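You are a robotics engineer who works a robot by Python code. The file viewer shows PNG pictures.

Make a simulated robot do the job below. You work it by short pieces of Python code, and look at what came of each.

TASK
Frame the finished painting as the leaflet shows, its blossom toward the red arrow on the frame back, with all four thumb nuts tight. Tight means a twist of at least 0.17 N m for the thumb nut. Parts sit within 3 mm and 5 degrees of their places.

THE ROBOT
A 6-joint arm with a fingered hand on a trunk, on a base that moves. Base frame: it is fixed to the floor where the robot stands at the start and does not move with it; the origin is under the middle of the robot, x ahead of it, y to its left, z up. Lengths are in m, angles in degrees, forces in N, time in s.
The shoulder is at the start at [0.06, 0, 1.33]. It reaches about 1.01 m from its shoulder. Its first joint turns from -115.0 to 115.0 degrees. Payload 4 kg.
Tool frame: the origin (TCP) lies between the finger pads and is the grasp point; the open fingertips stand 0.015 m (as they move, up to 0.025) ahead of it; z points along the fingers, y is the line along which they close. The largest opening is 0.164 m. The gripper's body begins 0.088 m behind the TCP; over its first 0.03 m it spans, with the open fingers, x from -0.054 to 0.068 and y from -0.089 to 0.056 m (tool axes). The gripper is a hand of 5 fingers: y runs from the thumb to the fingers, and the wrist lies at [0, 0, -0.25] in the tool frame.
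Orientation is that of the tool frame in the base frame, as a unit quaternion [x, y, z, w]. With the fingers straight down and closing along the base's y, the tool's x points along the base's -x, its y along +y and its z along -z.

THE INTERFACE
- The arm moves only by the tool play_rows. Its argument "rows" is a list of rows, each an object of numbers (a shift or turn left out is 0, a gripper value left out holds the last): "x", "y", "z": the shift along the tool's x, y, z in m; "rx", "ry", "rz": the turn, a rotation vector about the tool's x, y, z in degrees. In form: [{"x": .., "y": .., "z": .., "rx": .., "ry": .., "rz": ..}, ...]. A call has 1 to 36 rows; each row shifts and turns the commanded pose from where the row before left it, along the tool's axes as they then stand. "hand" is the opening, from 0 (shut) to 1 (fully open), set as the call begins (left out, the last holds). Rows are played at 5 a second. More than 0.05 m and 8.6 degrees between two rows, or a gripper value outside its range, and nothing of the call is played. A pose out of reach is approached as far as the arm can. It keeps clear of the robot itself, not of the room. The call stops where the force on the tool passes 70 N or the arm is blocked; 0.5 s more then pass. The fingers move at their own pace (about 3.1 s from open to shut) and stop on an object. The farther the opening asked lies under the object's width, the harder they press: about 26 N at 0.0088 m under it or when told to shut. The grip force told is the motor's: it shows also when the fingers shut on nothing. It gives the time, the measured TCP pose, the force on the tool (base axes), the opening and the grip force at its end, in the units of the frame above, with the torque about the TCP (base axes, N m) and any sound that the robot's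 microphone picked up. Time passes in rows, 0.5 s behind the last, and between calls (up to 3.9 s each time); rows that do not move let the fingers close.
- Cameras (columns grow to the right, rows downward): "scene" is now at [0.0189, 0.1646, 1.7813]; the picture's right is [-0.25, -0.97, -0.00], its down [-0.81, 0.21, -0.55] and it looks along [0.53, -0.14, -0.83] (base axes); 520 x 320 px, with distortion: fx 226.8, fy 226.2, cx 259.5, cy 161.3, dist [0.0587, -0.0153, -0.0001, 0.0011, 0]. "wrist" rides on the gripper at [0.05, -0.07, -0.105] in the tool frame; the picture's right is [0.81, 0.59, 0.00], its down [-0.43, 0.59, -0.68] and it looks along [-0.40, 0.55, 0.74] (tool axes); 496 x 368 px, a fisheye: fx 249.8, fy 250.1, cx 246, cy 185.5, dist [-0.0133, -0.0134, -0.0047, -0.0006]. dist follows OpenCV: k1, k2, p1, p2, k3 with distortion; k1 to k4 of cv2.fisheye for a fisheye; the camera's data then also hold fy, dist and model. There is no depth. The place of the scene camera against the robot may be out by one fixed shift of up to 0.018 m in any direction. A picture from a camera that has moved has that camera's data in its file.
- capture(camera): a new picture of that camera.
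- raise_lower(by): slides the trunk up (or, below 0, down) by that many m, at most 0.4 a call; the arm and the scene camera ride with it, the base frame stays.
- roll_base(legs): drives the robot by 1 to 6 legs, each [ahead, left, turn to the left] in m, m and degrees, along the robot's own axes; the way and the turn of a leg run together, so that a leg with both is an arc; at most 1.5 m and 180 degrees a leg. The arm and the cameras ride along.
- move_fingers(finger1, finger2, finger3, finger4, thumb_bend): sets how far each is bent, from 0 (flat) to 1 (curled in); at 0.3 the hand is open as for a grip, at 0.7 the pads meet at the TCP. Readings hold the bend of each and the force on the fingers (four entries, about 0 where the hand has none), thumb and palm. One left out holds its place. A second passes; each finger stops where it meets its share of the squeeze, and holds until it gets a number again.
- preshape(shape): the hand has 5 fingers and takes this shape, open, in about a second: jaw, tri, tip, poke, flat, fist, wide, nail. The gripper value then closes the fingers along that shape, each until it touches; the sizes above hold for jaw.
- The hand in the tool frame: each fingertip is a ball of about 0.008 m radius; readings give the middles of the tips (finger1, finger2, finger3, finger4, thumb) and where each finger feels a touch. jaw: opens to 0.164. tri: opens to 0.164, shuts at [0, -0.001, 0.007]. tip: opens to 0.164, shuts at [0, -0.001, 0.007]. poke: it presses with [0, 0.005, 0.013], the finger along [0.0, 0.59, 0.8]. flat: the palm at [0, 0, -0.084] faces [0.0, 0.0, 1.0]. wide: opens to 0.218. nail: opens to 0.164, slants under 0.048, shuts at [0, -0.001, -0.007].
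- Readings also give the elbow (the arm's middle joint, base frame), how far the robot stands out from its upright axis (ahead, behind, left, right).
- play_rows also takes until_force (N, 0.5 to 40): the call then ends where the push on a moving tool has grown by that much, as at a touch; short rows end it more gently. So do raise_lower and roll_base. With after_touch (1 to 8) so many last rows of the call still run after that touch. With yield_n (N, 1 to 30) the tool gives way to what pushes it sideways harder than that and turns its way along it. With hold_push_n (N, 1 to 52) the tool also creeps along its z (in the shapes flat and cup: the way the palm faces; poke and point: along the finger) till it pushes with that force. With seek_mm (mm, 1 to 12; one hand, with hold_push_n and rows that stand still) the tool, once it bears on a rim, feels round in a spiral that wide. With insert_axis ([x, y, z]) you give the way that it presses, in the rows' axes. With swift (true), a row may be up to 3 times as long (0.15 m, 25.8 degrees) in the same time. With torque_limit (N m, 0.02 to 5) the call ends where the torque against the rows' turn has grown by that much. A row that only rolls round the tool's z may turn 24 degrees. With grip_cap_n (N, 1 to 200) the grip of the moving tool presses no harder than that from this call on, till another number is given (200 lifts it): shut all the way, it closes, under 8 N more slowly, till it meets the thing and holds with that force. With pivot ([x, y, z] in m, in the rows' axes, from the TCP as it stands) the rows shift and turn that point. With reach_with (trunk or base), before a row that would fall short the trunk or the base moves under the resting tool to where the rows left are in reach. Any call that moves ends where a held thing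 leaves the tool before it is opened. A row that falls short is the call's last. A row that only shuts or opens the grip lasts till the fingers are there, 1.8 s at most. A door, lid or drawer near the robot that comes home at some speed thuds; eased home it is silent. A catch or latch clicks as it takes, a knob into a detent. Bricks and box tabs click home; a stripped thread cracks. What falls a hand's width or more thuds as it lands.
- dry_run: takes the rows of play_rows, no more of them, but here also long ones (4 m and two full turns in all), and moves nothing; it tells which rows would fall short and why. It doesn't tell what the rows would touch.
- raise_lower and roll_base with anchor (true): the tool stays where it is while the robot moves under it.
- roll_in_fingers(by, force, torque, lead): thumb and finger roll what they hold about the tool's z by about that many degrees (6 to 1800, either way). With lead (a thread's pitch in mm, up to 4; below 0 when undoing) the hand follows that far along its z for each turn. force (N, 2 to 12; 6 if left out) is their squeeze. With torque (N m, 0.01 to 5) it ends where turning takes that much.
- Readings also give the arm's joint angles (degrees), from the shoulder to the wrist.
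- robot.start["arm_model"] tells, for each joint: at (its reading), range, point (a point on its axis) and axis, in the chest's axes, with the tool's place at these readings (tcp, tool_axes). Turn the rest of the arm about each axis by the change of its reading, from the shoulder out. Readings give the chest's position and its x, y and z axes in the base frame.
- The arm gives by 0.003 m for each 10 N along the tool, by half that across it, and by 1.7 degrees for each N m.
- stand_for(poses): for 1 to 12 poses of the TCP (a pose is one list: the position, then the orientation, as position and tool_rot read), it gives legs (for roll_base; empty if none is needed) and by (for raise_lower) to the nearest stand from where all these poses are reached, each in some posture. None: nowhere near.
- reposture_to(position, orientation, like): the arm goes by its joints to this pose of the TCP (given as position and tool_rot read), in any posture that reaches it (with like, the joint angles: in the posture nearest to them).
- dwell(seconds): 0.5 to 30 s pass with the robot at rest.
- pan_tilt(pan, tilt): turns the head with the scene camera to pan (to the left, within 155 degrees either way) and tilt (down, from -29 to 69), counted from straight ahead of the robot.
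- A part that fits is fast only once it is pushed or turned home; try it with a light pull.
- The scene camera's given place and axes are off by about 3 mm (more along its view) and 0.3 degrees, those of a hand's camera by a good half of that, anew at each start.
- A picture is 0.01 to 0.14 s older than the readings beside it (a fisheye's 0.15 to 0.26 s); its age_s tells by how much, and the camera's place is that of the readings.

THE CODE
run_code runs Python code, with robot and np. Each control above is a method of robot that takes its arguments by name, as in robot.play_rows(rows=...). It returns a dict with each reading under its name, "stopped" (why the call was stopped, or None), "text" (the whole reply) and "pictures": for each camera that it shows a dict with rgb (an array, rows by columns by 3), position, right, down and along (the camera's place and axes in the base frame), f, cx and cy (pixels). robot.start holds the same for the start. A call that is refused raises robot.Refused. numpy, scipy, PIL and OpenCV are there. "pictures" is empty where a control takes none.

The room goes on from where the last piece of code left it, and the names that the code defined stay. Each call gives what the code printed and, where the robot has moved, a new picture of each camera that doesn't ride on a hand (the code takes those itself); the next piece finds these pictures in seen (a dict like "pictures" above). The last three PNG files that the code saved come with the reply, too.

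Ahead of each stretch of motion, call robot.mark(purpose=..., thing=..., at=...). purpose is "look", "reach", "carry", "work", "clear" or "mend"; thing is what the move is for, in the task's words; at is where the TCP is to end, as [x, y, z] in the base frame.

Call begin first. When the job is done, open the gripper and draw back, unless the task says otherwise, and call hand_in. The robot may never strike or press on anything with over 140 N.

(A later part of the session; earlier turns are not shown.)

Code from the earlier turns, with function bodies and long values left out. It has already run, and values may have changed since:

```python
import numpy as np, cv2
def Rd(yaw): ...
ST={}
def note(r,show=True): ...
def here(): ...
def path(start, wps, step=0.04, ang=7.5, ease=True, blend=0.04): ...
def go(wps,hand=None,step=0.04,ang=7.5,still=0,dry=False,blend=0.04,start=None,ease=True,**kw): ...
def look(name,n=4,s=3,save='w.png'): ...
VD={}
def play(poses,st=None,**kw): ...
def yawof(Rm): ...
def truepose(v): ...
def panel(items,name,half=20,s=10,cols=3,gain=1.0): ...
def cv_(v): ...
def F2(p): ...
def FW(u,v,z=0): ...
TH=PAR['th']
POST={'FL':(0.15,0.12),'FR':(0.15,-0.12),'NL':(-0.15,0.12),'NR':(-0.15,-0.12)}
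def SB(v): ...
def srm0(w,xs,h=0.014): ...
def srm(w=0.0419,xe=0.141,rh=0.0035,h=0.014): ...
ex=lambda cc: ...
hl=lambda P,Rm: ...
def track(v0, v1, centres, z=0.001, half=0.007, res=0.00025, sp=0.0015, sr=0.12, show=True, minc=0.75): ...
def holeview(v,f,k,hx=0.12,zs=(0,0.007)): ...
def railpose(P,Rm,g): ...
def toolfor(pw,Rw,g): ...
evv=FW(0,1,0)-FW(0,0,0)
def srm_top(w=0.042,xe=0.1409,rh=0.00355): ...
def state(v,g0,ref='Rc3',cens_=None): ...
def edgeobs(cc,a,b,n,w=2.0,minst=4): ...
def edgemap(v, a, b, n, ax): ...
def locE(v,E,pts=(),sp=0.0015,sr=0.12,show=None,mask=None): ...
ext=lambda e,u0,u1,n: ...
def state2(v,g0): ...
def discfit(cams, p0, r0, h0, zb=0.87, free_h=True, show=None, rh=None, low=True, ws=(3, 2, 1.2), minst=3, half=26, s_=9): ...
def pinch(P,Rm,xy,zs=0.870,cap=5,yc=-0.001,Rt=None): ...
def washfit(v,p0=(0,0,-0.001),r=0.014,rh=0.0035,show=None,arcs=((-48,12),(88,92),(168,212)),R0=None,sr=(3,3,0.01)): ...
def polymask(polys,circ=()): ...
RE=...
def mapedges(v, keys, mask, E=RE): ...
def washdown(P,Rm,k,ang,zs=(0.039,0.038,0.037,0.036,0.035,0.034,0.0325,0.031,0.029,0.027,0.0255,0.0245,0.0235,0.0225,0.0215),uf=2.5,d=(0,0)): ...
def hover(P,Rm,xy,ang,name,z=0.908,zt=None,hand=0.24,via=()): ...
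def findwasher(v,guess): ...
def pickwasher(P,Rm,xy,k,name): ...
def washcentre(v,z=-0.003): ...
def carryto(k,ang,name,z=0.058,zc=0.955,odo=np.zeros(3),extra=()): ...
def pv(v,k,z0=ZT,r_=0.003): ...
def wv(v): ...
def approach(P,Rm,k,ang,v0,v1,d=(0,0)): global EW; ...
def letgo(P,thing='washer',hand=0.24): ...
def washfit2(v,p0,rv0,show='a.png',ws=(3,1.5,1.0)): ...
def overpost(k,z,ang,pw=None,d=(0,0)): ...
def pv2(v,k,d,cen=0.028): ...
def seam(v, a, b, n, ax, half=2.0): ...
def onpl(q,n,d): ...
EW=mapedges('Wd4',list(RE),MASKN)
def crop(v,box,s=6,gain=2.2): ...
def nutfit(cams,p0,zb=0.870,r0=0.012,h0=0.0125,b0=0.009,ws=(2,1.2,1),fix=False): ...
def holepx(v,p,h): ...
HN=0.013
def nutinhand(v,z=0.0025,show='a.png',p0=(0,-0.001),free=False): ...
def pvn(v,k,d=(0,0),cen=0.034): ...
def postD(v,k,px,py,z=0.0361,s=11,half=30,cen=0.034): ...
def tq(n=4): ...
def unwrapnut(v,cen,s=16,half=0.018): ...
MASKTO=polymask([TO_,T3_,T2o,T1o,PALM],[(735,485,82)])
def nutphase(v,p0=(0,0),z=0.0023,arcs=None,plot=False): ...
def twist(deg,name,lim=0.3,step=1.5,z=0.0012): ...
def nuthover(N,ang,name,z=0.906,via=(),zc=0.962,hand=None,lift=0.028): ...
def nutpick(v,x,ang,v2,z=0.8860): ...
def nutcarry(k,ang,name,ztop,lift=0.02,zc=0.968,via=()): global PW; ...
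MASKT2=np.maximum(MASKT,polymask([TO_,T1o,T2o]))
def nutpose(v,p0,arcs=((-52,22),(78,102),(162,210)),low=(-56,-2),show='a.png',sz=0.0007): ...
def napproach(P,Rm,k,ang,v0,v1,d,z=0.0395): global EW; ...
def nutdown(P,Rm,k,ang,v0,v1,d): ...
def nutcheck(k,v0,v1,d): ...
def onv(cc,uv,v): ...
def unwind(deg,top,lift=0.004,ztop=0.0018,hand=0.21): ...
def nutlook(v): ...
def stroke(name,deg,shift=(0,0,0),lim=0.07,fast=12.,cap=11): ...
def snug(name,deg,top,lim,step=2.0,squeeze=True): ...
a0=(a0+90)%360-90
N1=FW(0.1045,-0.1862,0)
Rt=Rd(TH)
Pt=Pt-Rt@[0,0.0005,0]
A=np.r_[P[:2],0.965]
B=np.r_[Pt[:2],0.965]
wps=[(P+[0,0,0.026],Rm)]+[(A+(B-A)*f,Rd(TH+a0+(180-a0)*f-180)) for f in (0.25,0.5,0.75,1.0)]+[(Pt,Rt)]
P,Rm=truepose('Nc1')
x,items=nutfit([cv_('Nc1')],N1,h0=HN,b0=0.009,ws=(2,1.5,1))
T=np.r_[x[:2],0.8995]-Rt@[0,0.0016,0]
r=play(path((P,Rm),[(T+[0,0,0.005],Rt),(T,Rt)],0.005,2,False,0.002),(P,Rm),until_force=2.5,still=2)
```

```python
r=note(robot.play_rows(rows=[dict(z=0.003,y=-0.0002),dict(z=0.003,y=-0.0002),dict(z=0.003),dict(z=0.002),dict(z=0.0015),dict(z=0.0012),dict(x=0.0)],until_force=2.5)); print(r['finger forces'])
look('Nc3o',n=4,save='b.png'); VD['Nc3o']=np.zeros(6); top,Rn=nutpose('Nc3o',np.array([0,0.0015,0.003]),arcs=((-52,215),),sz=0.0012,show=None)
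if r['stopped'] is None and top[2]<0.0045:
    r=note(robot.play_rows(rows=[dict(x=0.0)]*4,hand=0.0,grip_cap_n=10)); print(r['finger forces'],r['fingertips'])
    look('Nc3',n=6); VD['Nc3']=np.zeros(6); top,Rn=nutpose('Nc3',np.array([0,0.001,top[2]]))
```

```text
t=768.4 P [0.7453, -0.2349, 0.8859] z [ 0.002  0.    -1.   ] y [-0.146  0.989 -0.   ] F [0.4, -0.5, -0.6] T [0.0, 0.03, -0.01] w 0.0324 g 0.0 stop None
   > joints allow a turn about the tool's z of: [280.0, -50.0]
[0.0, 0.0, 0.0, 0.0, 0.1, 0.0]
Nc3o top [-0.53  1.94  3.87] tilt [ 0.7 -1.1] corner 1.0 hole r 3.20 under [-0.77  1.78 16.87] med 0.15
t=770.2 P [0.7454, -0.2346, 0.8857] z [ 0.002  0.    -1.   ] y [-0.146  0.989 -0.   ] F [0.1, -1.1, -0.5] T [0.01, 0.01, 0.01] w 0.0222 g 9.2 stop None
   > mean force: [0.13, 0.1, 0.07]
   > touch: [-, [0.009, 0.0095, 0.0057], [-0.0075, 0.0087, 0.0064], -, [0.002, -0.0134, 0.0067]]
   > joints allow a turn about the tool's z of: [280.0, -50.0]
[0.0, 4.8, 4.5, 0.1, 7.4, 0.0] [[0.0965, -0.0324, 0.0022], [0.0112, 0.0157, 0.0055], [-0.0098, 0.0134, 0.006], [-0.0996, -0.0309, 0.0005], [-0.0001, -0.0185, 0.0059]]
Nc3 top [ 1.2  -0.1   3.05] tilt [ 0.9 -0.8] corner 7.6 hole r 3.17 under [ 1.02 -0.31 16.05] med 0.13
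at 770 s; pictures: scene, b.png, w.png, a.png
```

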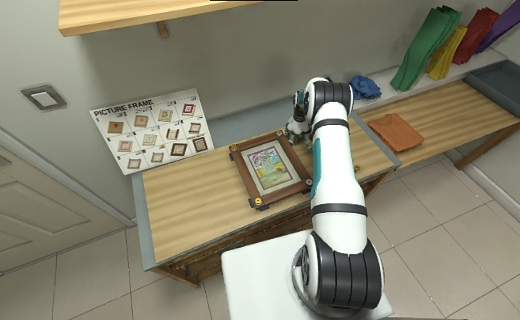

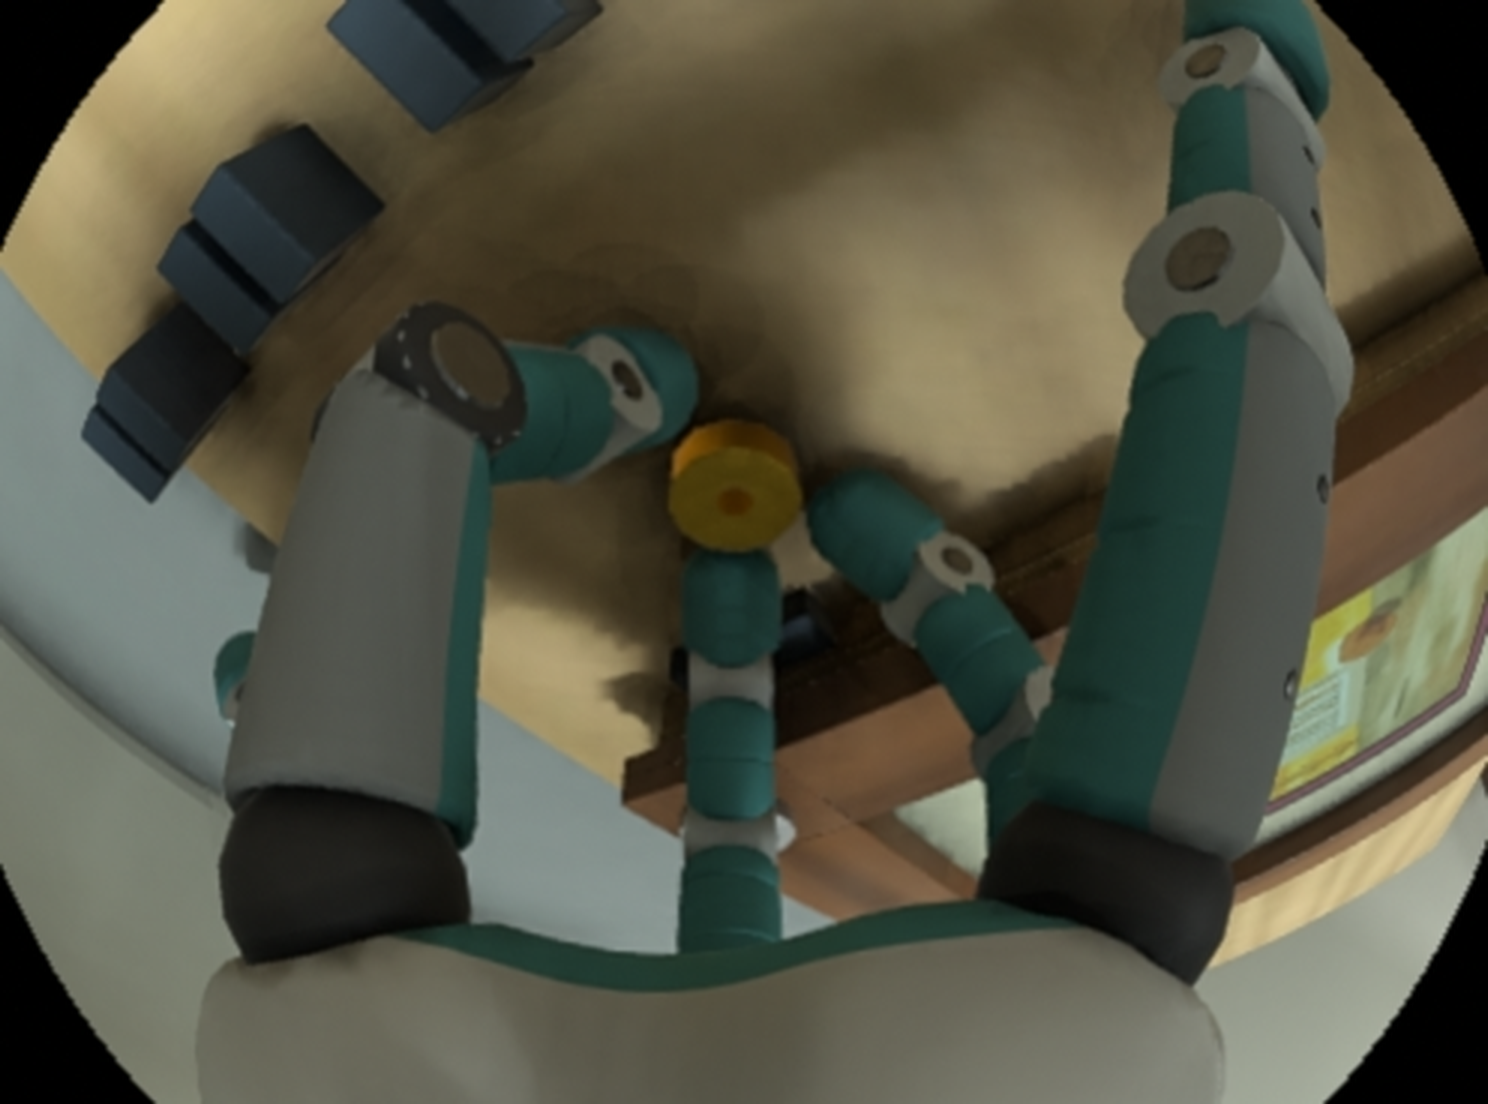

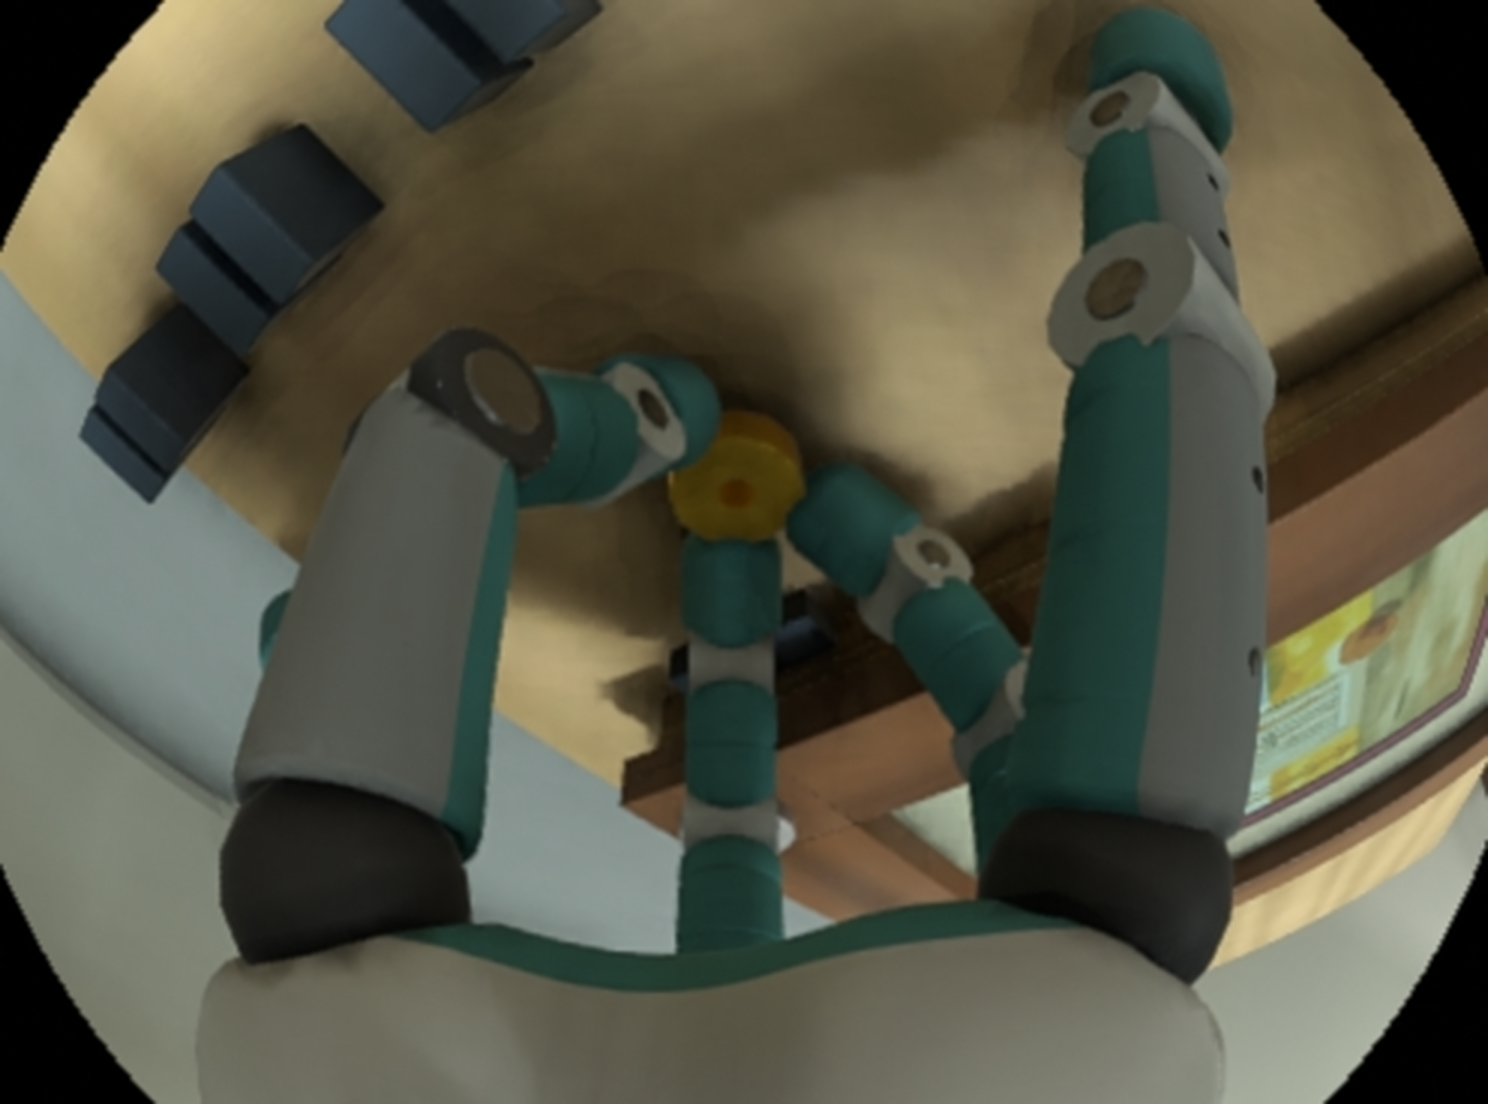

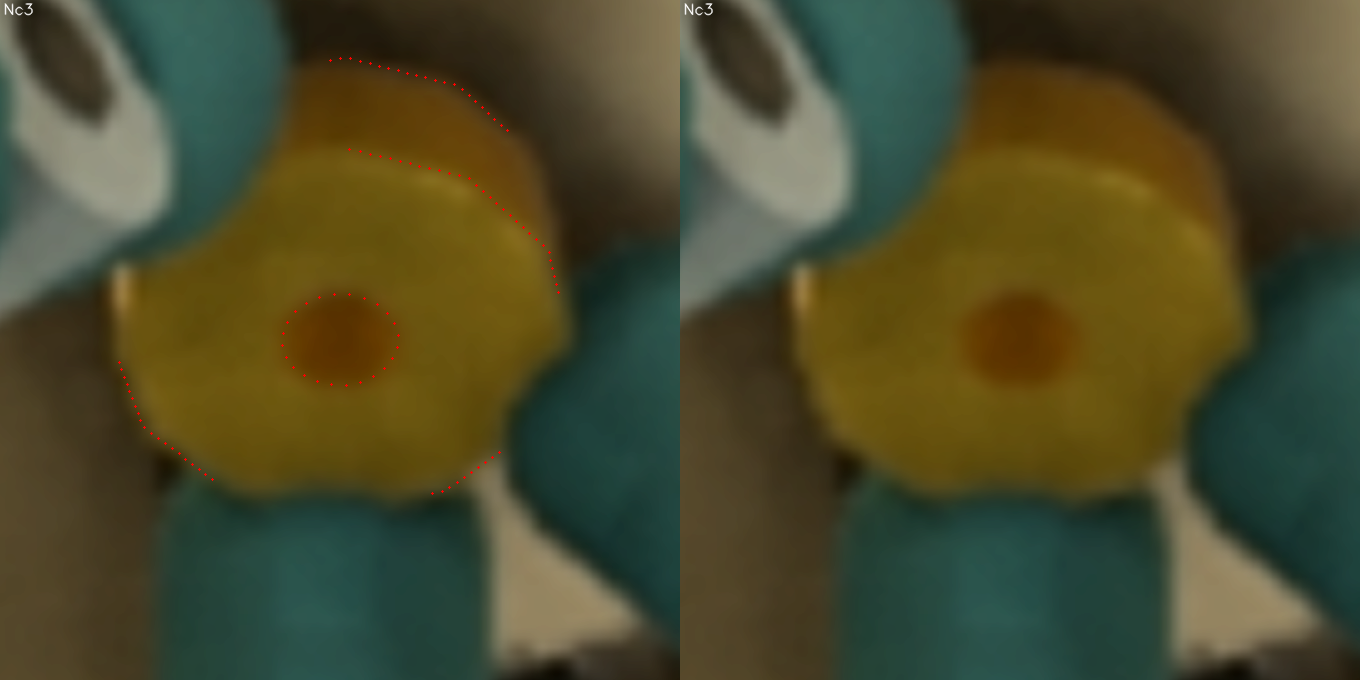

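```python
PW=np.array([0.0012,-0.0001,0.016]); AG=222
robot.mark(purpose='carry',thing='thumb nut',at=[float(a) for a in overpost('FR',0.032,AG)[0]])
P,Rm=here(); Pt,Rt=overpost('FR',0.060,AG)
wps=[(np.r_[P[:2],0.91],Rm),(np.r_[P[:2],0.945],Rm),(np.r_[0.5*(P+Pt)[:2],0.963],Rd(TH+22)),(Pt,Rt)]
r=go(wps,start=(P,Rm),step=0.015,ang=6,blend=0.012,still=3); print(r['finger forces'])
look('Nc4',n=8); VD['Nc4']=np.zeros(6)
P,Rm=locE('Nc4',list(RE.values()),mask=MASKT2,show='b.png',sr=0.15,sp=0.002)
top,Rn=nutpose('Nc4',PW-[0,0,0.013],show=None)
it=pvn('Nc4','FR'); panel([it,(it[0],it[1],it[2],[])],'a.png',half=30,s=11,cols=2,gain=1.5)
```

```text
t=773.5 P [0.7813, -0.1576, 0.9582] z [-0.002 -0.001 -1.   ] y [-0.768  0.641  0.001] F [0.2, 0.1, -0.8] T [0.03, 0.01, 0.01] w 0.0218 g 9.5 stop None
   > mean force: [-0.07, -0.07, -0.27]
   > touch: [-, [0.0097, 0.008, 0.006], [-0.0073, 0.0079, 0.0062], -, [0.0022, -0.013, 0.006]]
   > joints allow a turn about the tool's z of: [320.0, -20.0]
   cam-TCP [ 0.7818 -0.1564  0.9583] err mm [-0.4  1.3 -0.3] deg [ 0.    0.25 -0.14]
[0.0, 5.5, 4.3, 0.0, 8.1, 0.0]
[(23, 0.11), (10, -0.07), (36, -0.11), (25, -0.05), (15, -0.06), (18, 0.05), (13, -0.15)] vd [ 0.6  1.3 -0.1] [-0.04  0.03  0.21] sd [0.38 0.24 0.56] pose [ 0.151  -0.1166  0.0755] yaw-TH 42.07 [-0.04  0.28]
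Nc4 top [1.09 0.42 4.3 ] tilt [ 1.  -2.6] corner 3.4 hole r 3.15 under [ 0.51  0.19 17.29] med 0.16
at 774 s; pictures: scene, w.png, b.png, a.png
```

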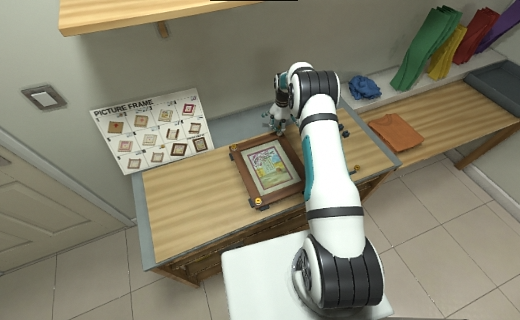

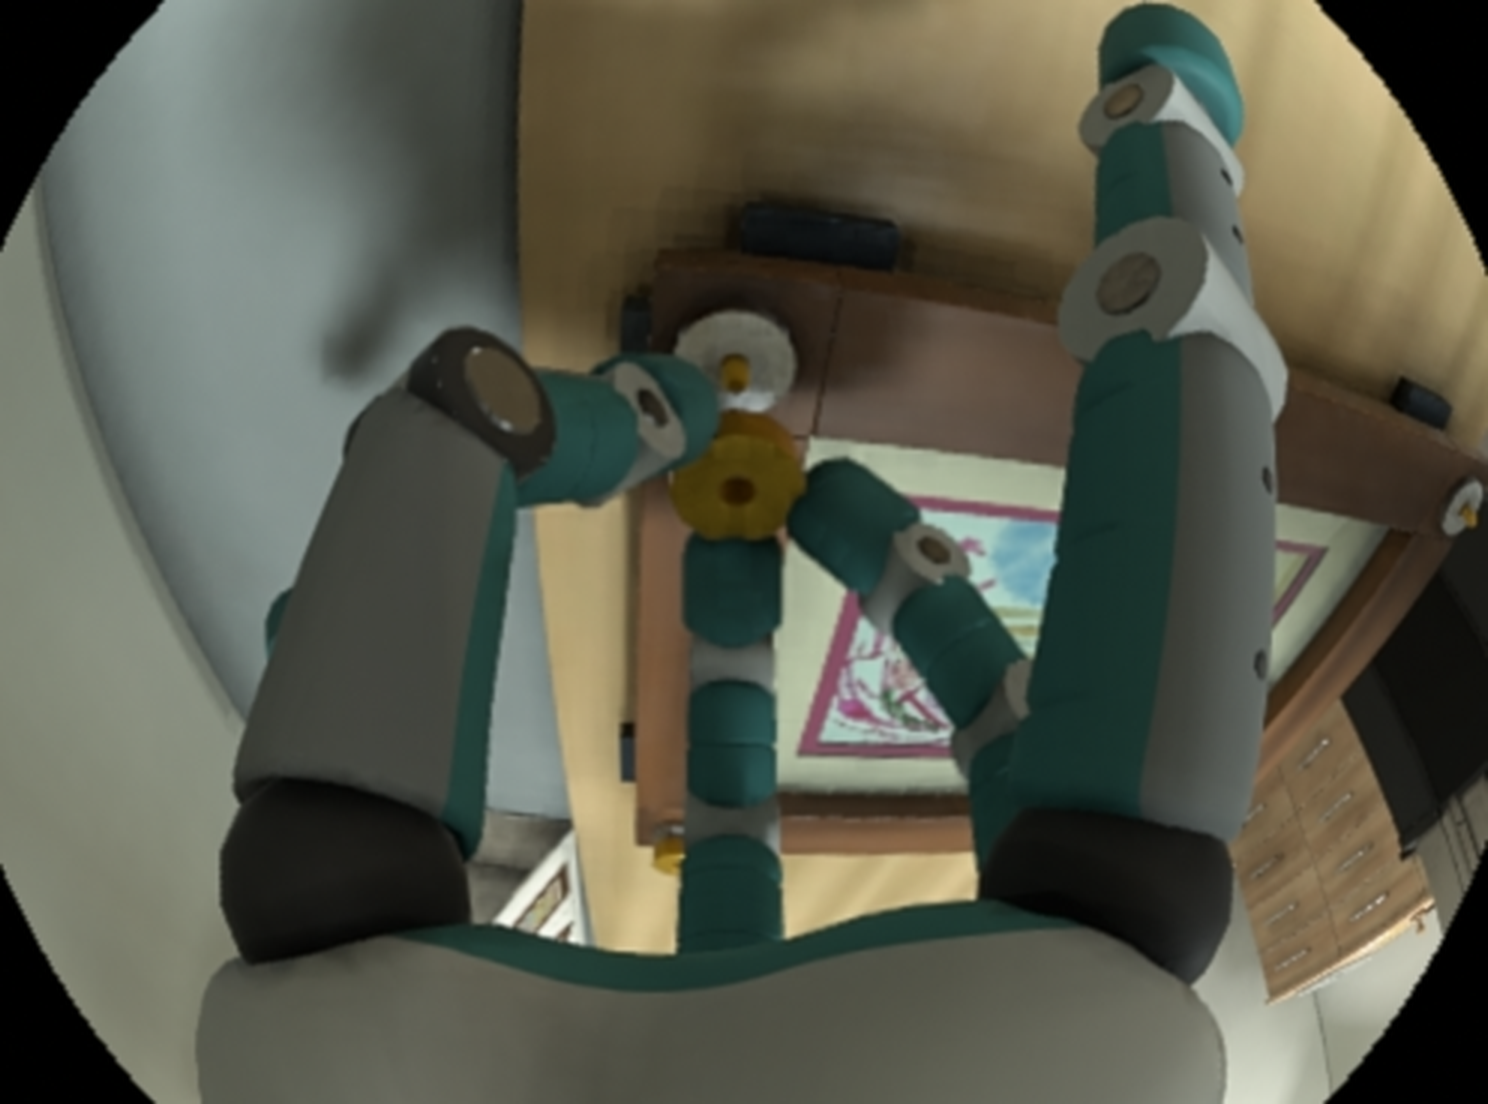

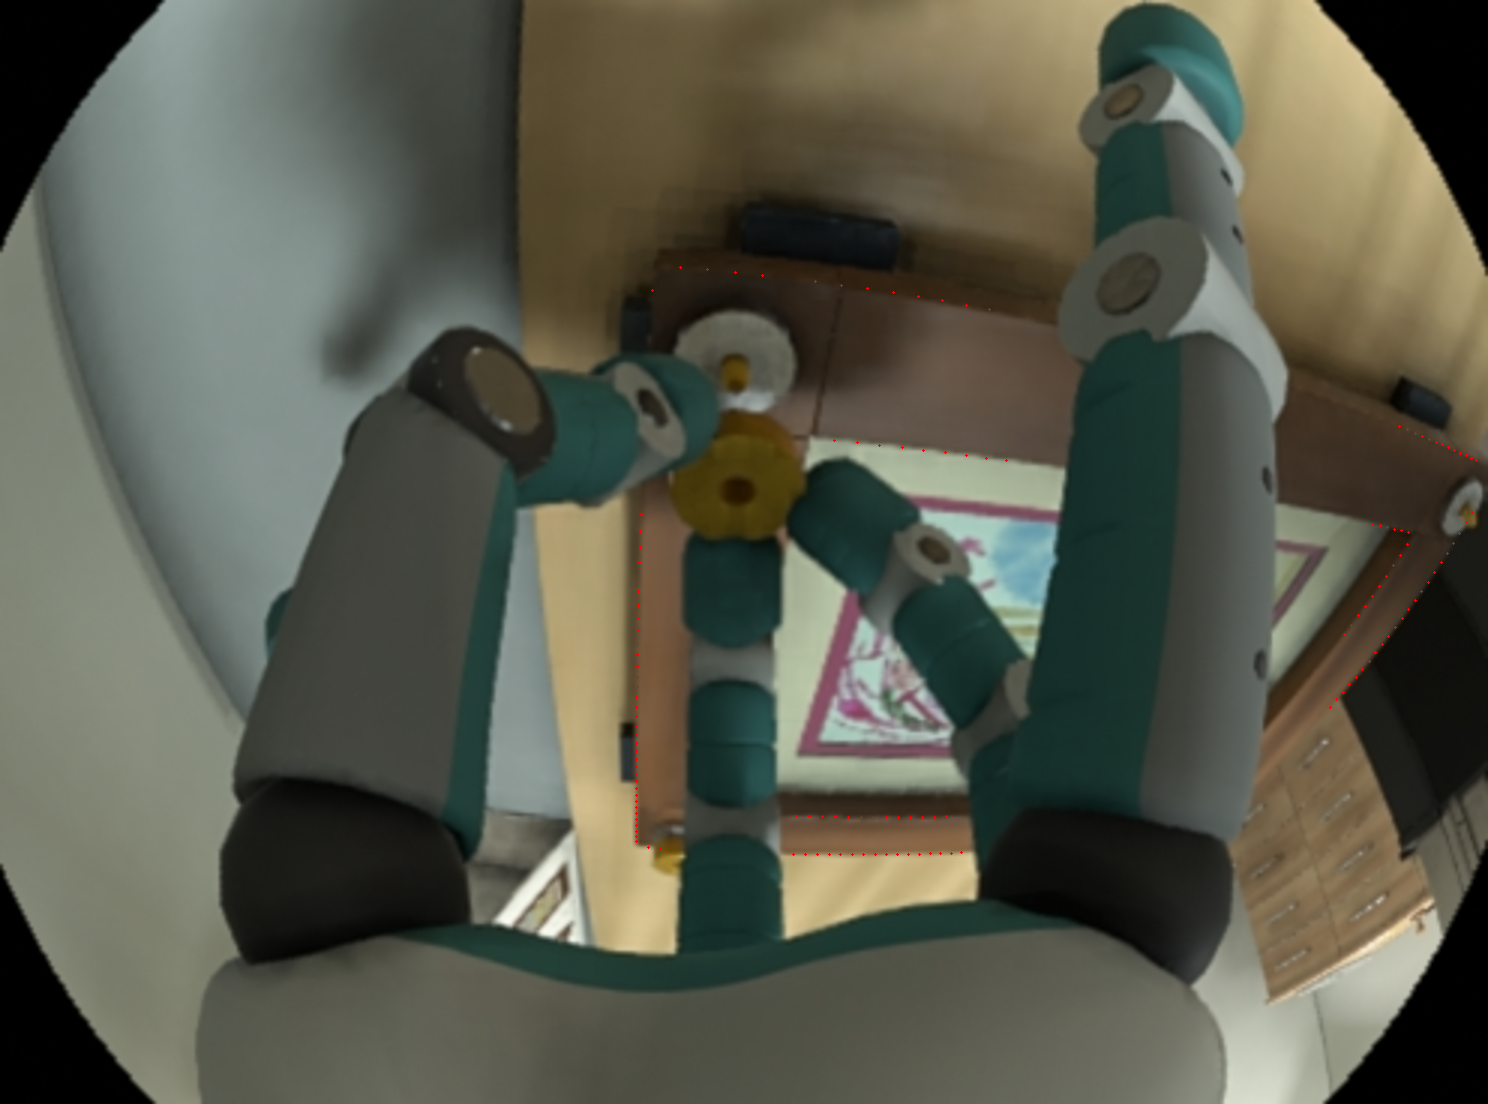

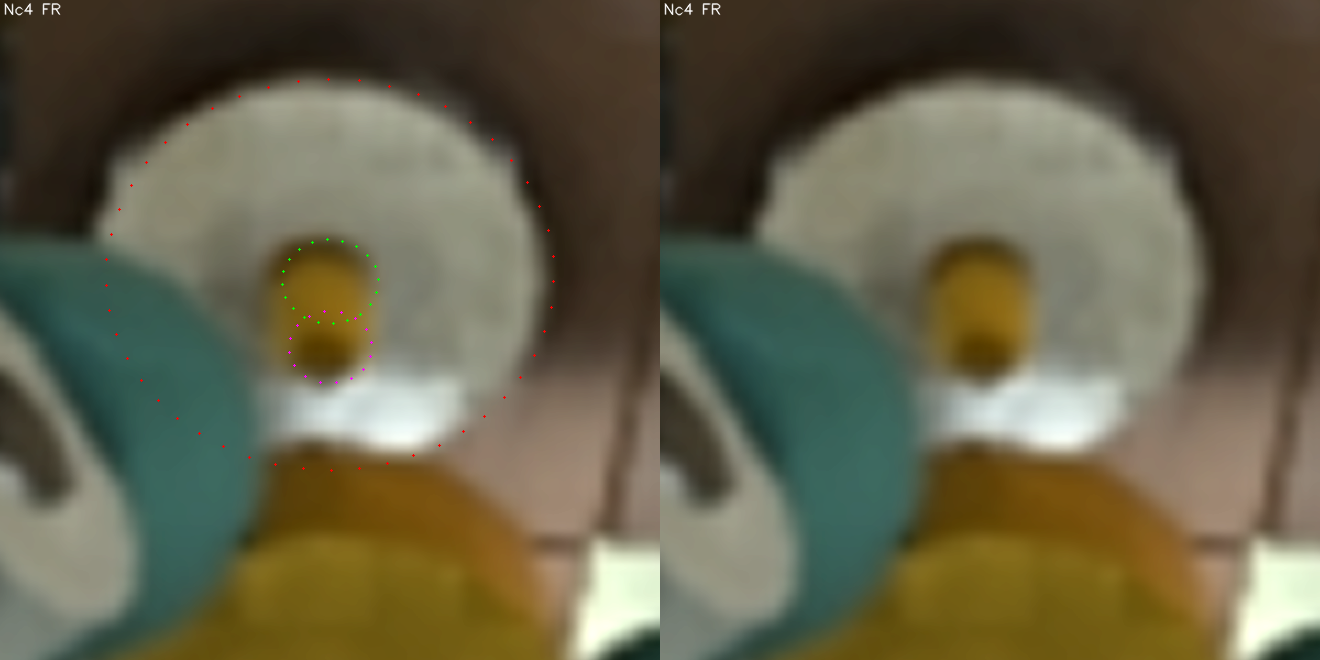

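```python
D=postD('Nc4','FR',321,352); print(D*1e3)
PW=np.array([0.0011,0.0,0.0164])
P,Rm=napproach(P,Rm,'FR',AG,'Nc4','Nc5',D)
it=pvn('Nc5','FR',D); it0=pvn('Nc4','FR',D); panel([it0,it],'a.png',half=30,s=11,cols=2,gain=1.5)
```

```text
[0.5029 0.4114]
t=775.2 P [0.7822, -0.1588, 0.9383] z [ 0.008  0.006 -1.   ] y [-0.77   0.639 -0.002] F [0.2, -0.9, -1.5] T [-0.01, 0.01, 0.0] w 0.0218 g 9.7 stop None
   > mean force: [0.0, -0.32, -0.5]
   > touch: [-, [0.0089, 0.0089, 0.0063], [-0.0072, 0.0081, 0.0058], -, [0.0019, -0.0129, 0.0056]]
   > joints allow a turn about the tool's z of: [320.0, -20.0]
   cam-TCP [ 0.7815 -0.158   0.9383] err mm [-1.2 -0.6 -0.2] deg [ 0.3  -0.26 -0.11]
[(24, 0.02), (14, 0.11), (37, 0.06), (25, 0.22), (13, -0.44), (18, -0.06), (14, 0.0)] vd [-3.   1.3 -0.6] [ 0.27 -0.2   0.06] sd [0.42 0.28 0.69] pose [ 0.1476 -0.1171  0.0555] yaw-TH 41.95 [ 0.56 -0.45]
Nc5 top [ 0.96 -0.2   3.61] tilt [-0.4 -0.8] corner 2.5 hole r 3.18 under [ 0.76 -0.11 16.61] med 0.11
off mm [-3.6  1.8 39.1]
at 775 s; pictures: scene, w.png, b.png, a.png
```

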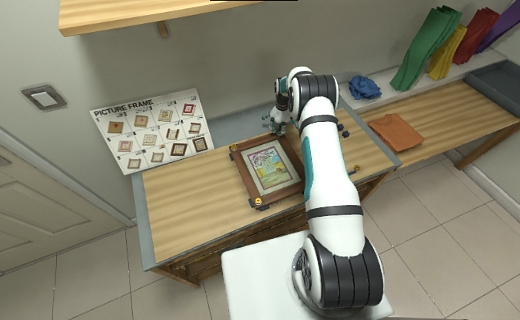

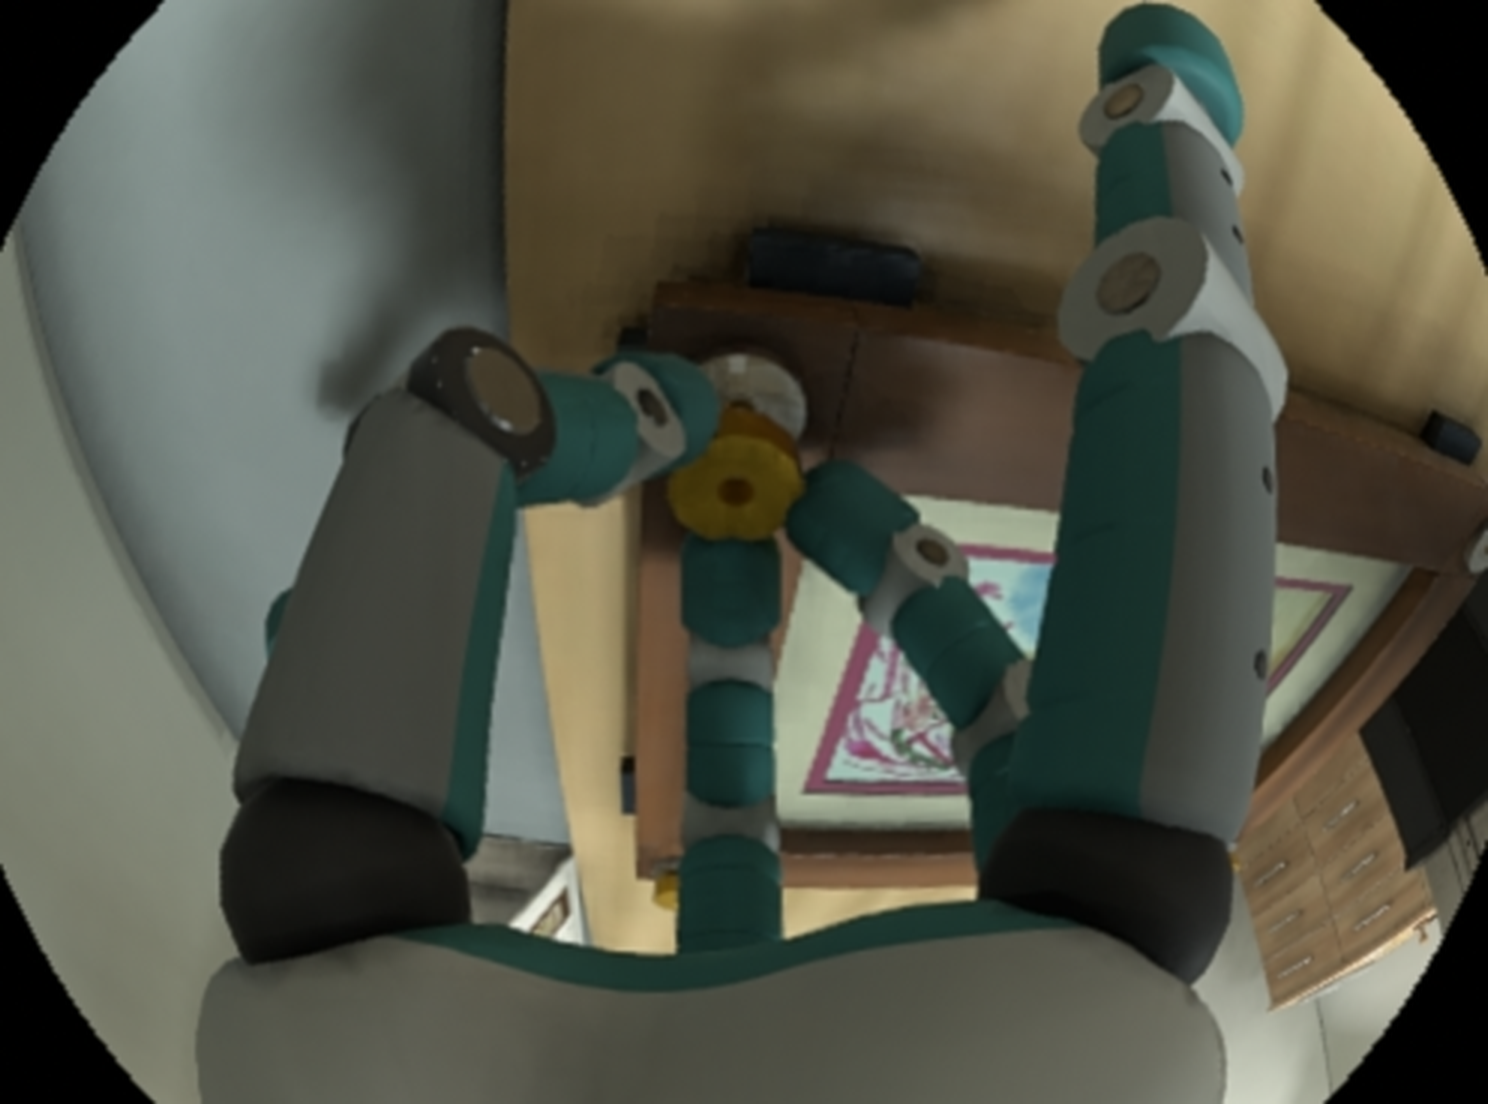

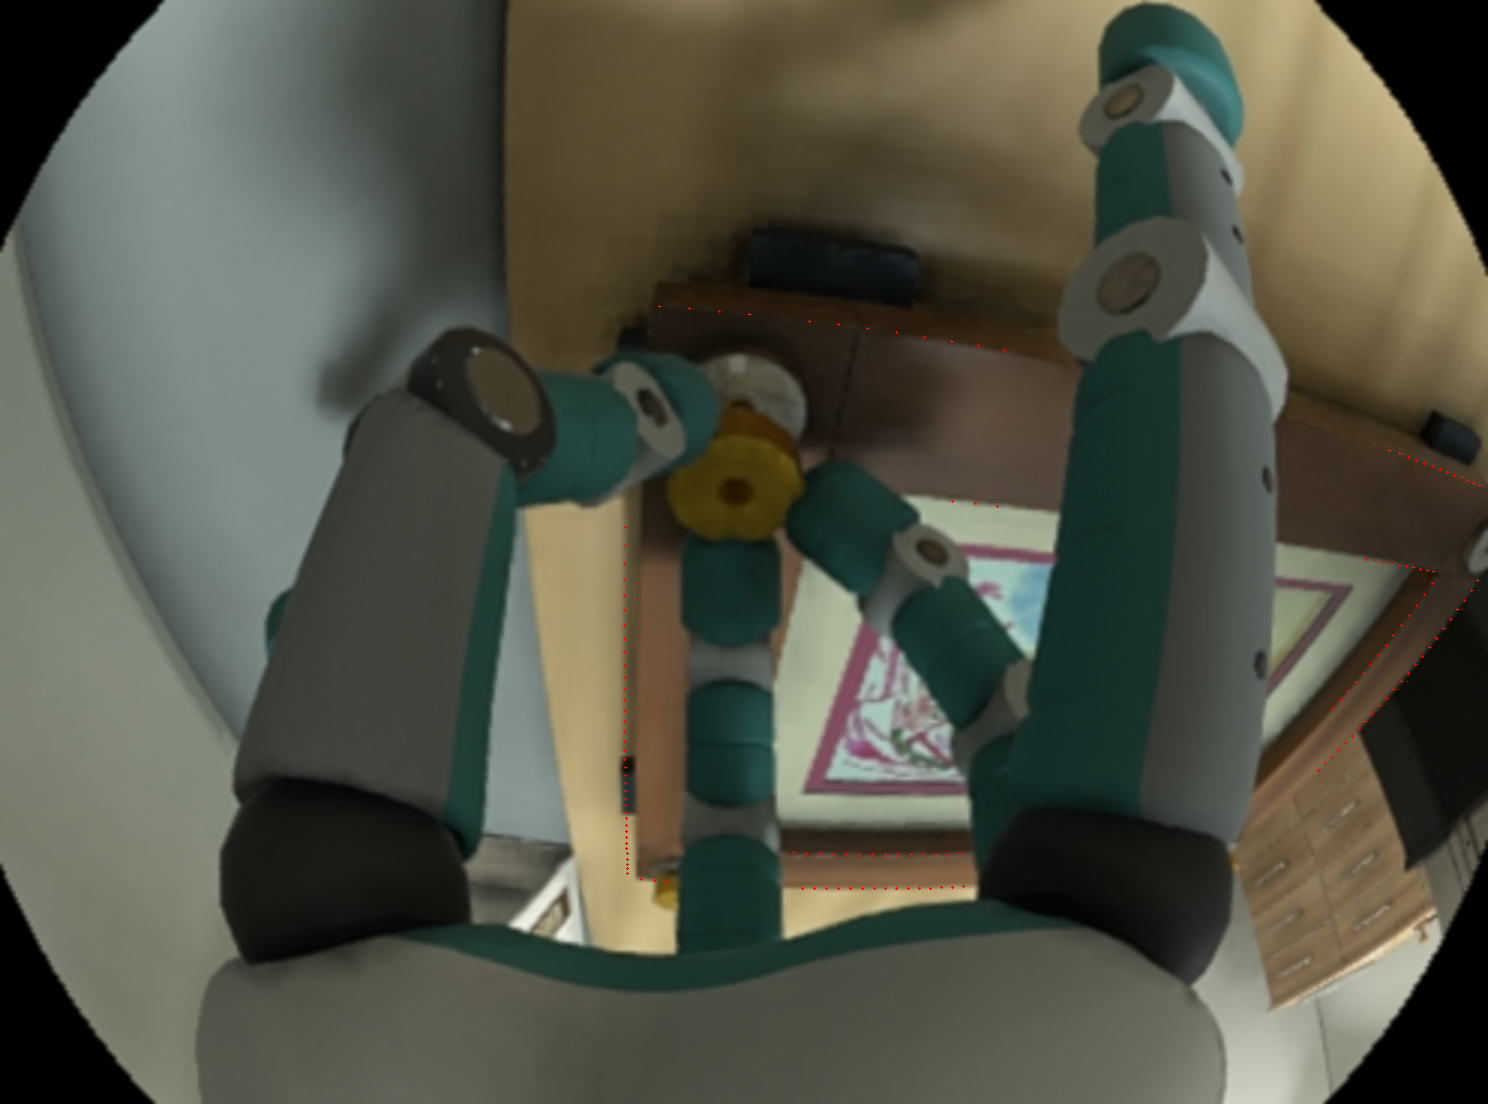

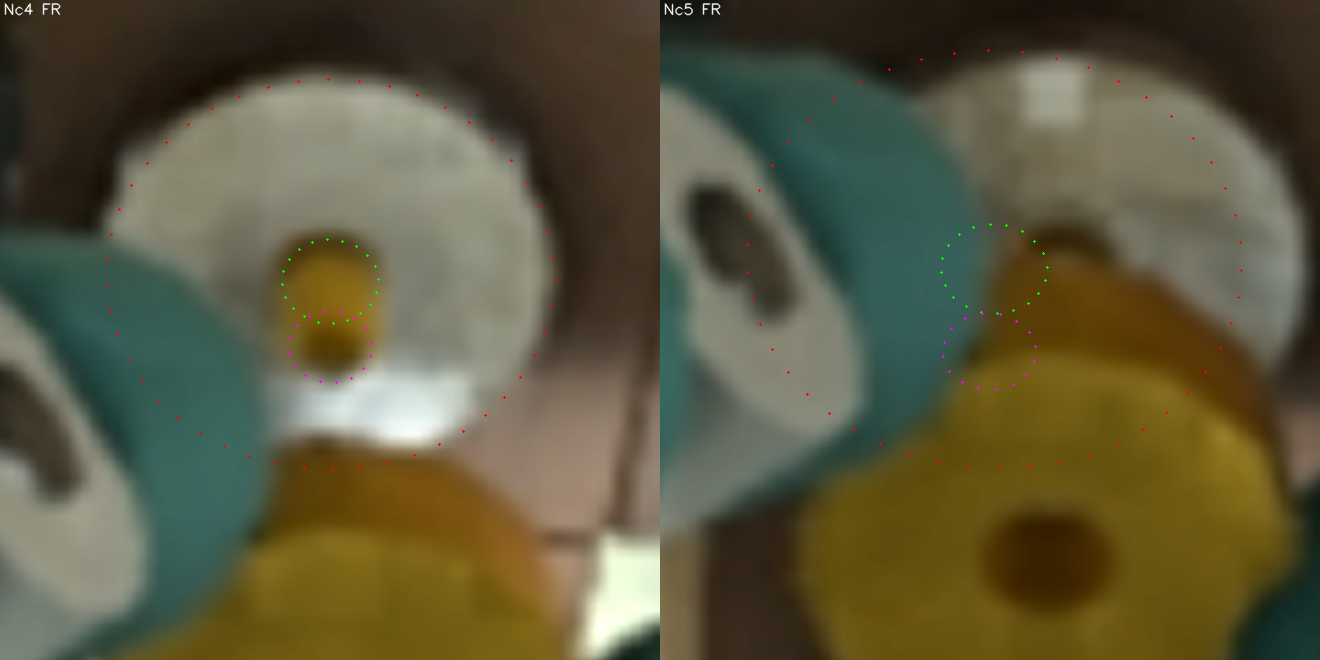

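```python
VD['Nc5']=np.r_[0.0013,0.0015,0,VD['Nc4'][3:]]
P,Rm=locE('Nc5',EW,mask=MASKT2,sr=0.15,show='b.png'); print('off mm',((F2(P+Rm@PW)-np.r_[np.array(POST['FR'])+D,0])*1e3).round(1))
it=pvn('Nc5','FR',D); panel([it0,it],'a.png',half=30,s=11,cols=2,gain=1.5)
```

```text
[(25, 0.09), (15, -0.05), (37, 0.0), (22, 0.08), (13, -0.28), (17, -0.01), (14, 0.09)] vd [1.9 1.9 0.7] [ 0.02 -0.01  0.16] sd [0.35 0.22 0.54] pose [ 0.152  -0.1176  0.0564] yaw-TH 42.05 [ 0.32 -0.27]
off mm [ 0.8  1.3 40. ]
at 775 s; pictures: b.png, a.png
```

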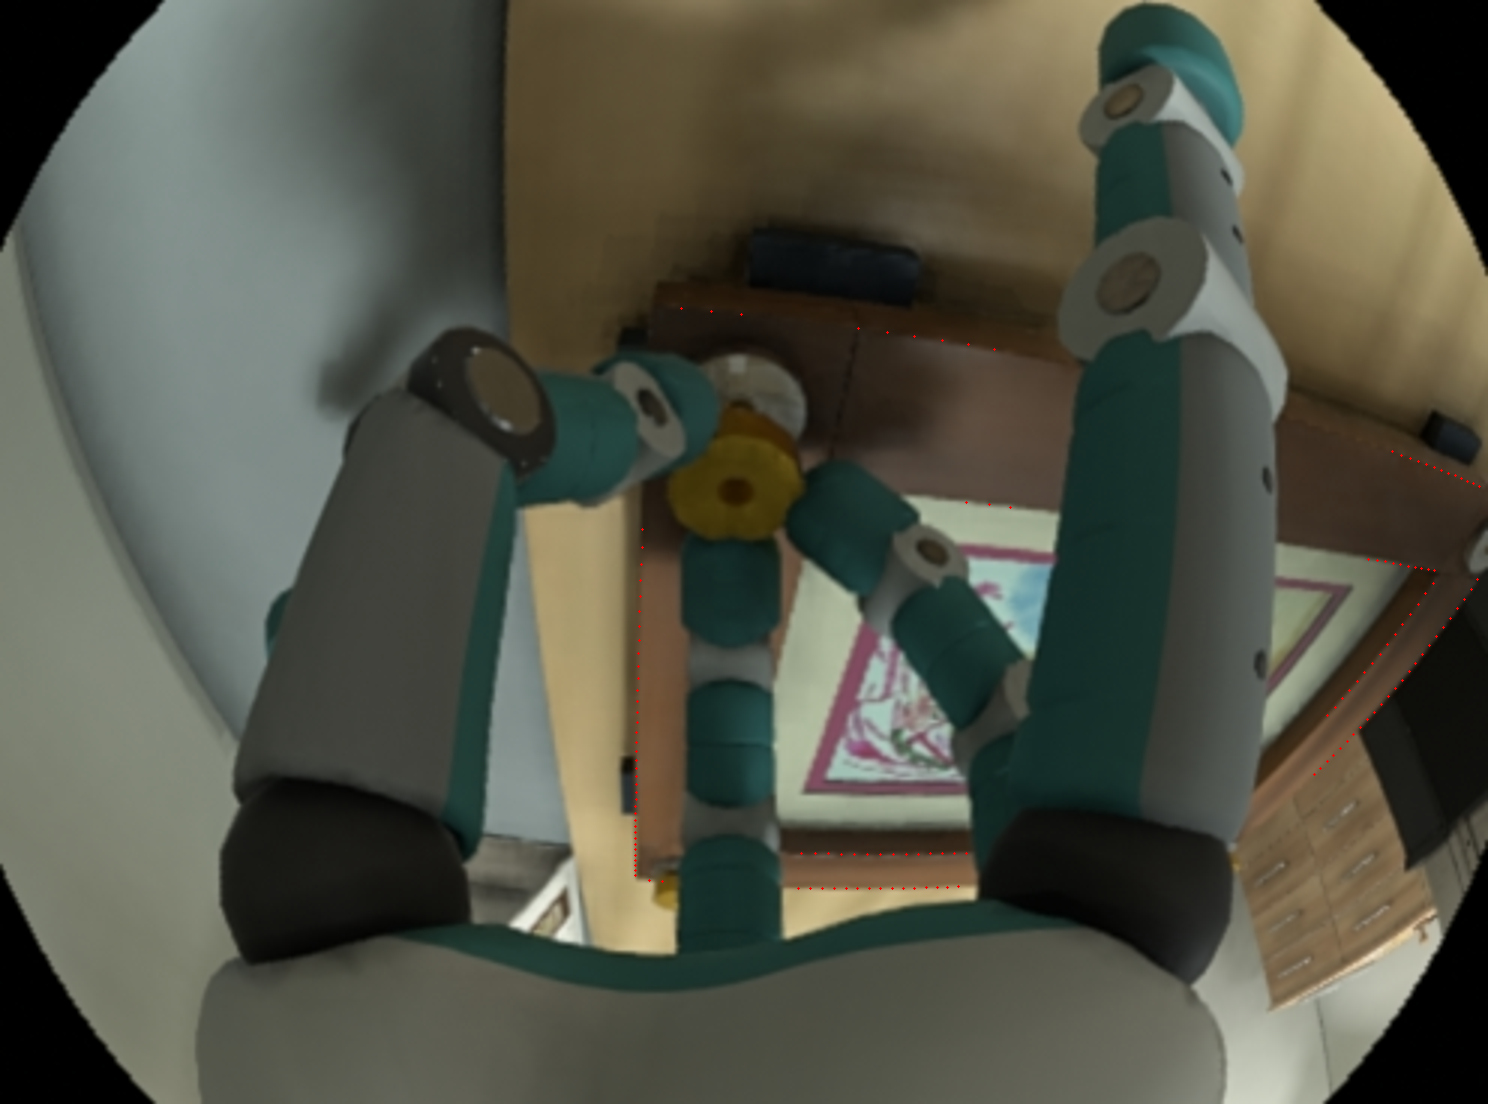

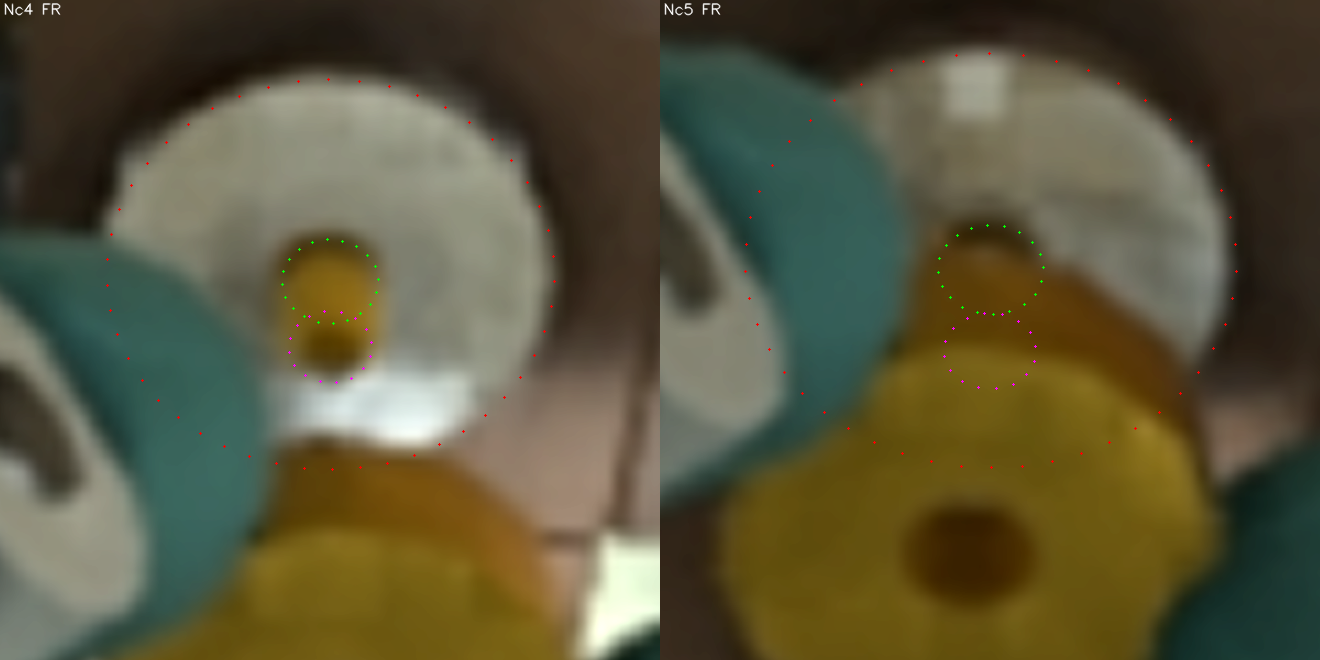

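```python
D=D+[0.0003,0]; PW=np.array([0.0009,-0.0001,0.0165])
r=play([overpost('FR',z,AG,d=D) for z in (0.039,0.0381)],(P,Rm),still=2)
look('Nc6',n=8); VD['Nc6']=VD['Nc5'].copy()
P,Rm=locE('Nc6',EW,mask=MASKT2,sr=0.15); top,Rn=nutpose('Nc6',PW-[0,0,0.013],show=None); print('off mm',((F2(P+Rm@PW)-np.r_[np.array(POST['FR'])+D,0])*1e3).round(1))
panel([pvn('Nc5','FR',D),pvn('Nc6','FR',D)],'a.png',half=30,s=11,cols=2,gain=1.5)
```

```text
t=776.1 P [0.7819, -0.1592, 0.9374] z [ 0.004 -0.003 -1.   ] y [-0.768  0.641 -0.004] F [1.5, -1.0, -0.3] T [-0.03, 0.0, 0.03] w 0.0218 g 10.2 stop None
   > mean force: [-0.1, 0.43, -0.31]
   > touch: [-, [0.0095, 0.0083, 0.006], [-0.0066, 0.0082, 0.0064], -, [0.0017, -0.0132, 0.007]]
   > joints allow a turn about the tool's z of: [320.0, -20.0]
   cam-TCP [ 0.7812 -0.1605  0.9392] yaw 50.19
[(24, 0.04), (15, -0.0), (38, 0.06), (23, 0.06), (13, -0.28), (17, -0.0), (14, 0.01)] vd [ 1.1  1.9 -0.9] [ 0.03 -0.11 -0.02] sd [0.36 0.23 0.59] pose [ 0.151  -0.1199  0.0557] yaw-TH 41.92 [-0.24 -0.24]
Nc6 top [0.83 0.05 3.91] tilt [-0.5 -1.4] corner 2.8 hole r 3.18 under [ 0.53  0.16 16.9 ] med 0.10
off mm [-0.3 -1.1 39.2]
at 776 s; pictures: scene, w.png, a.png
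```

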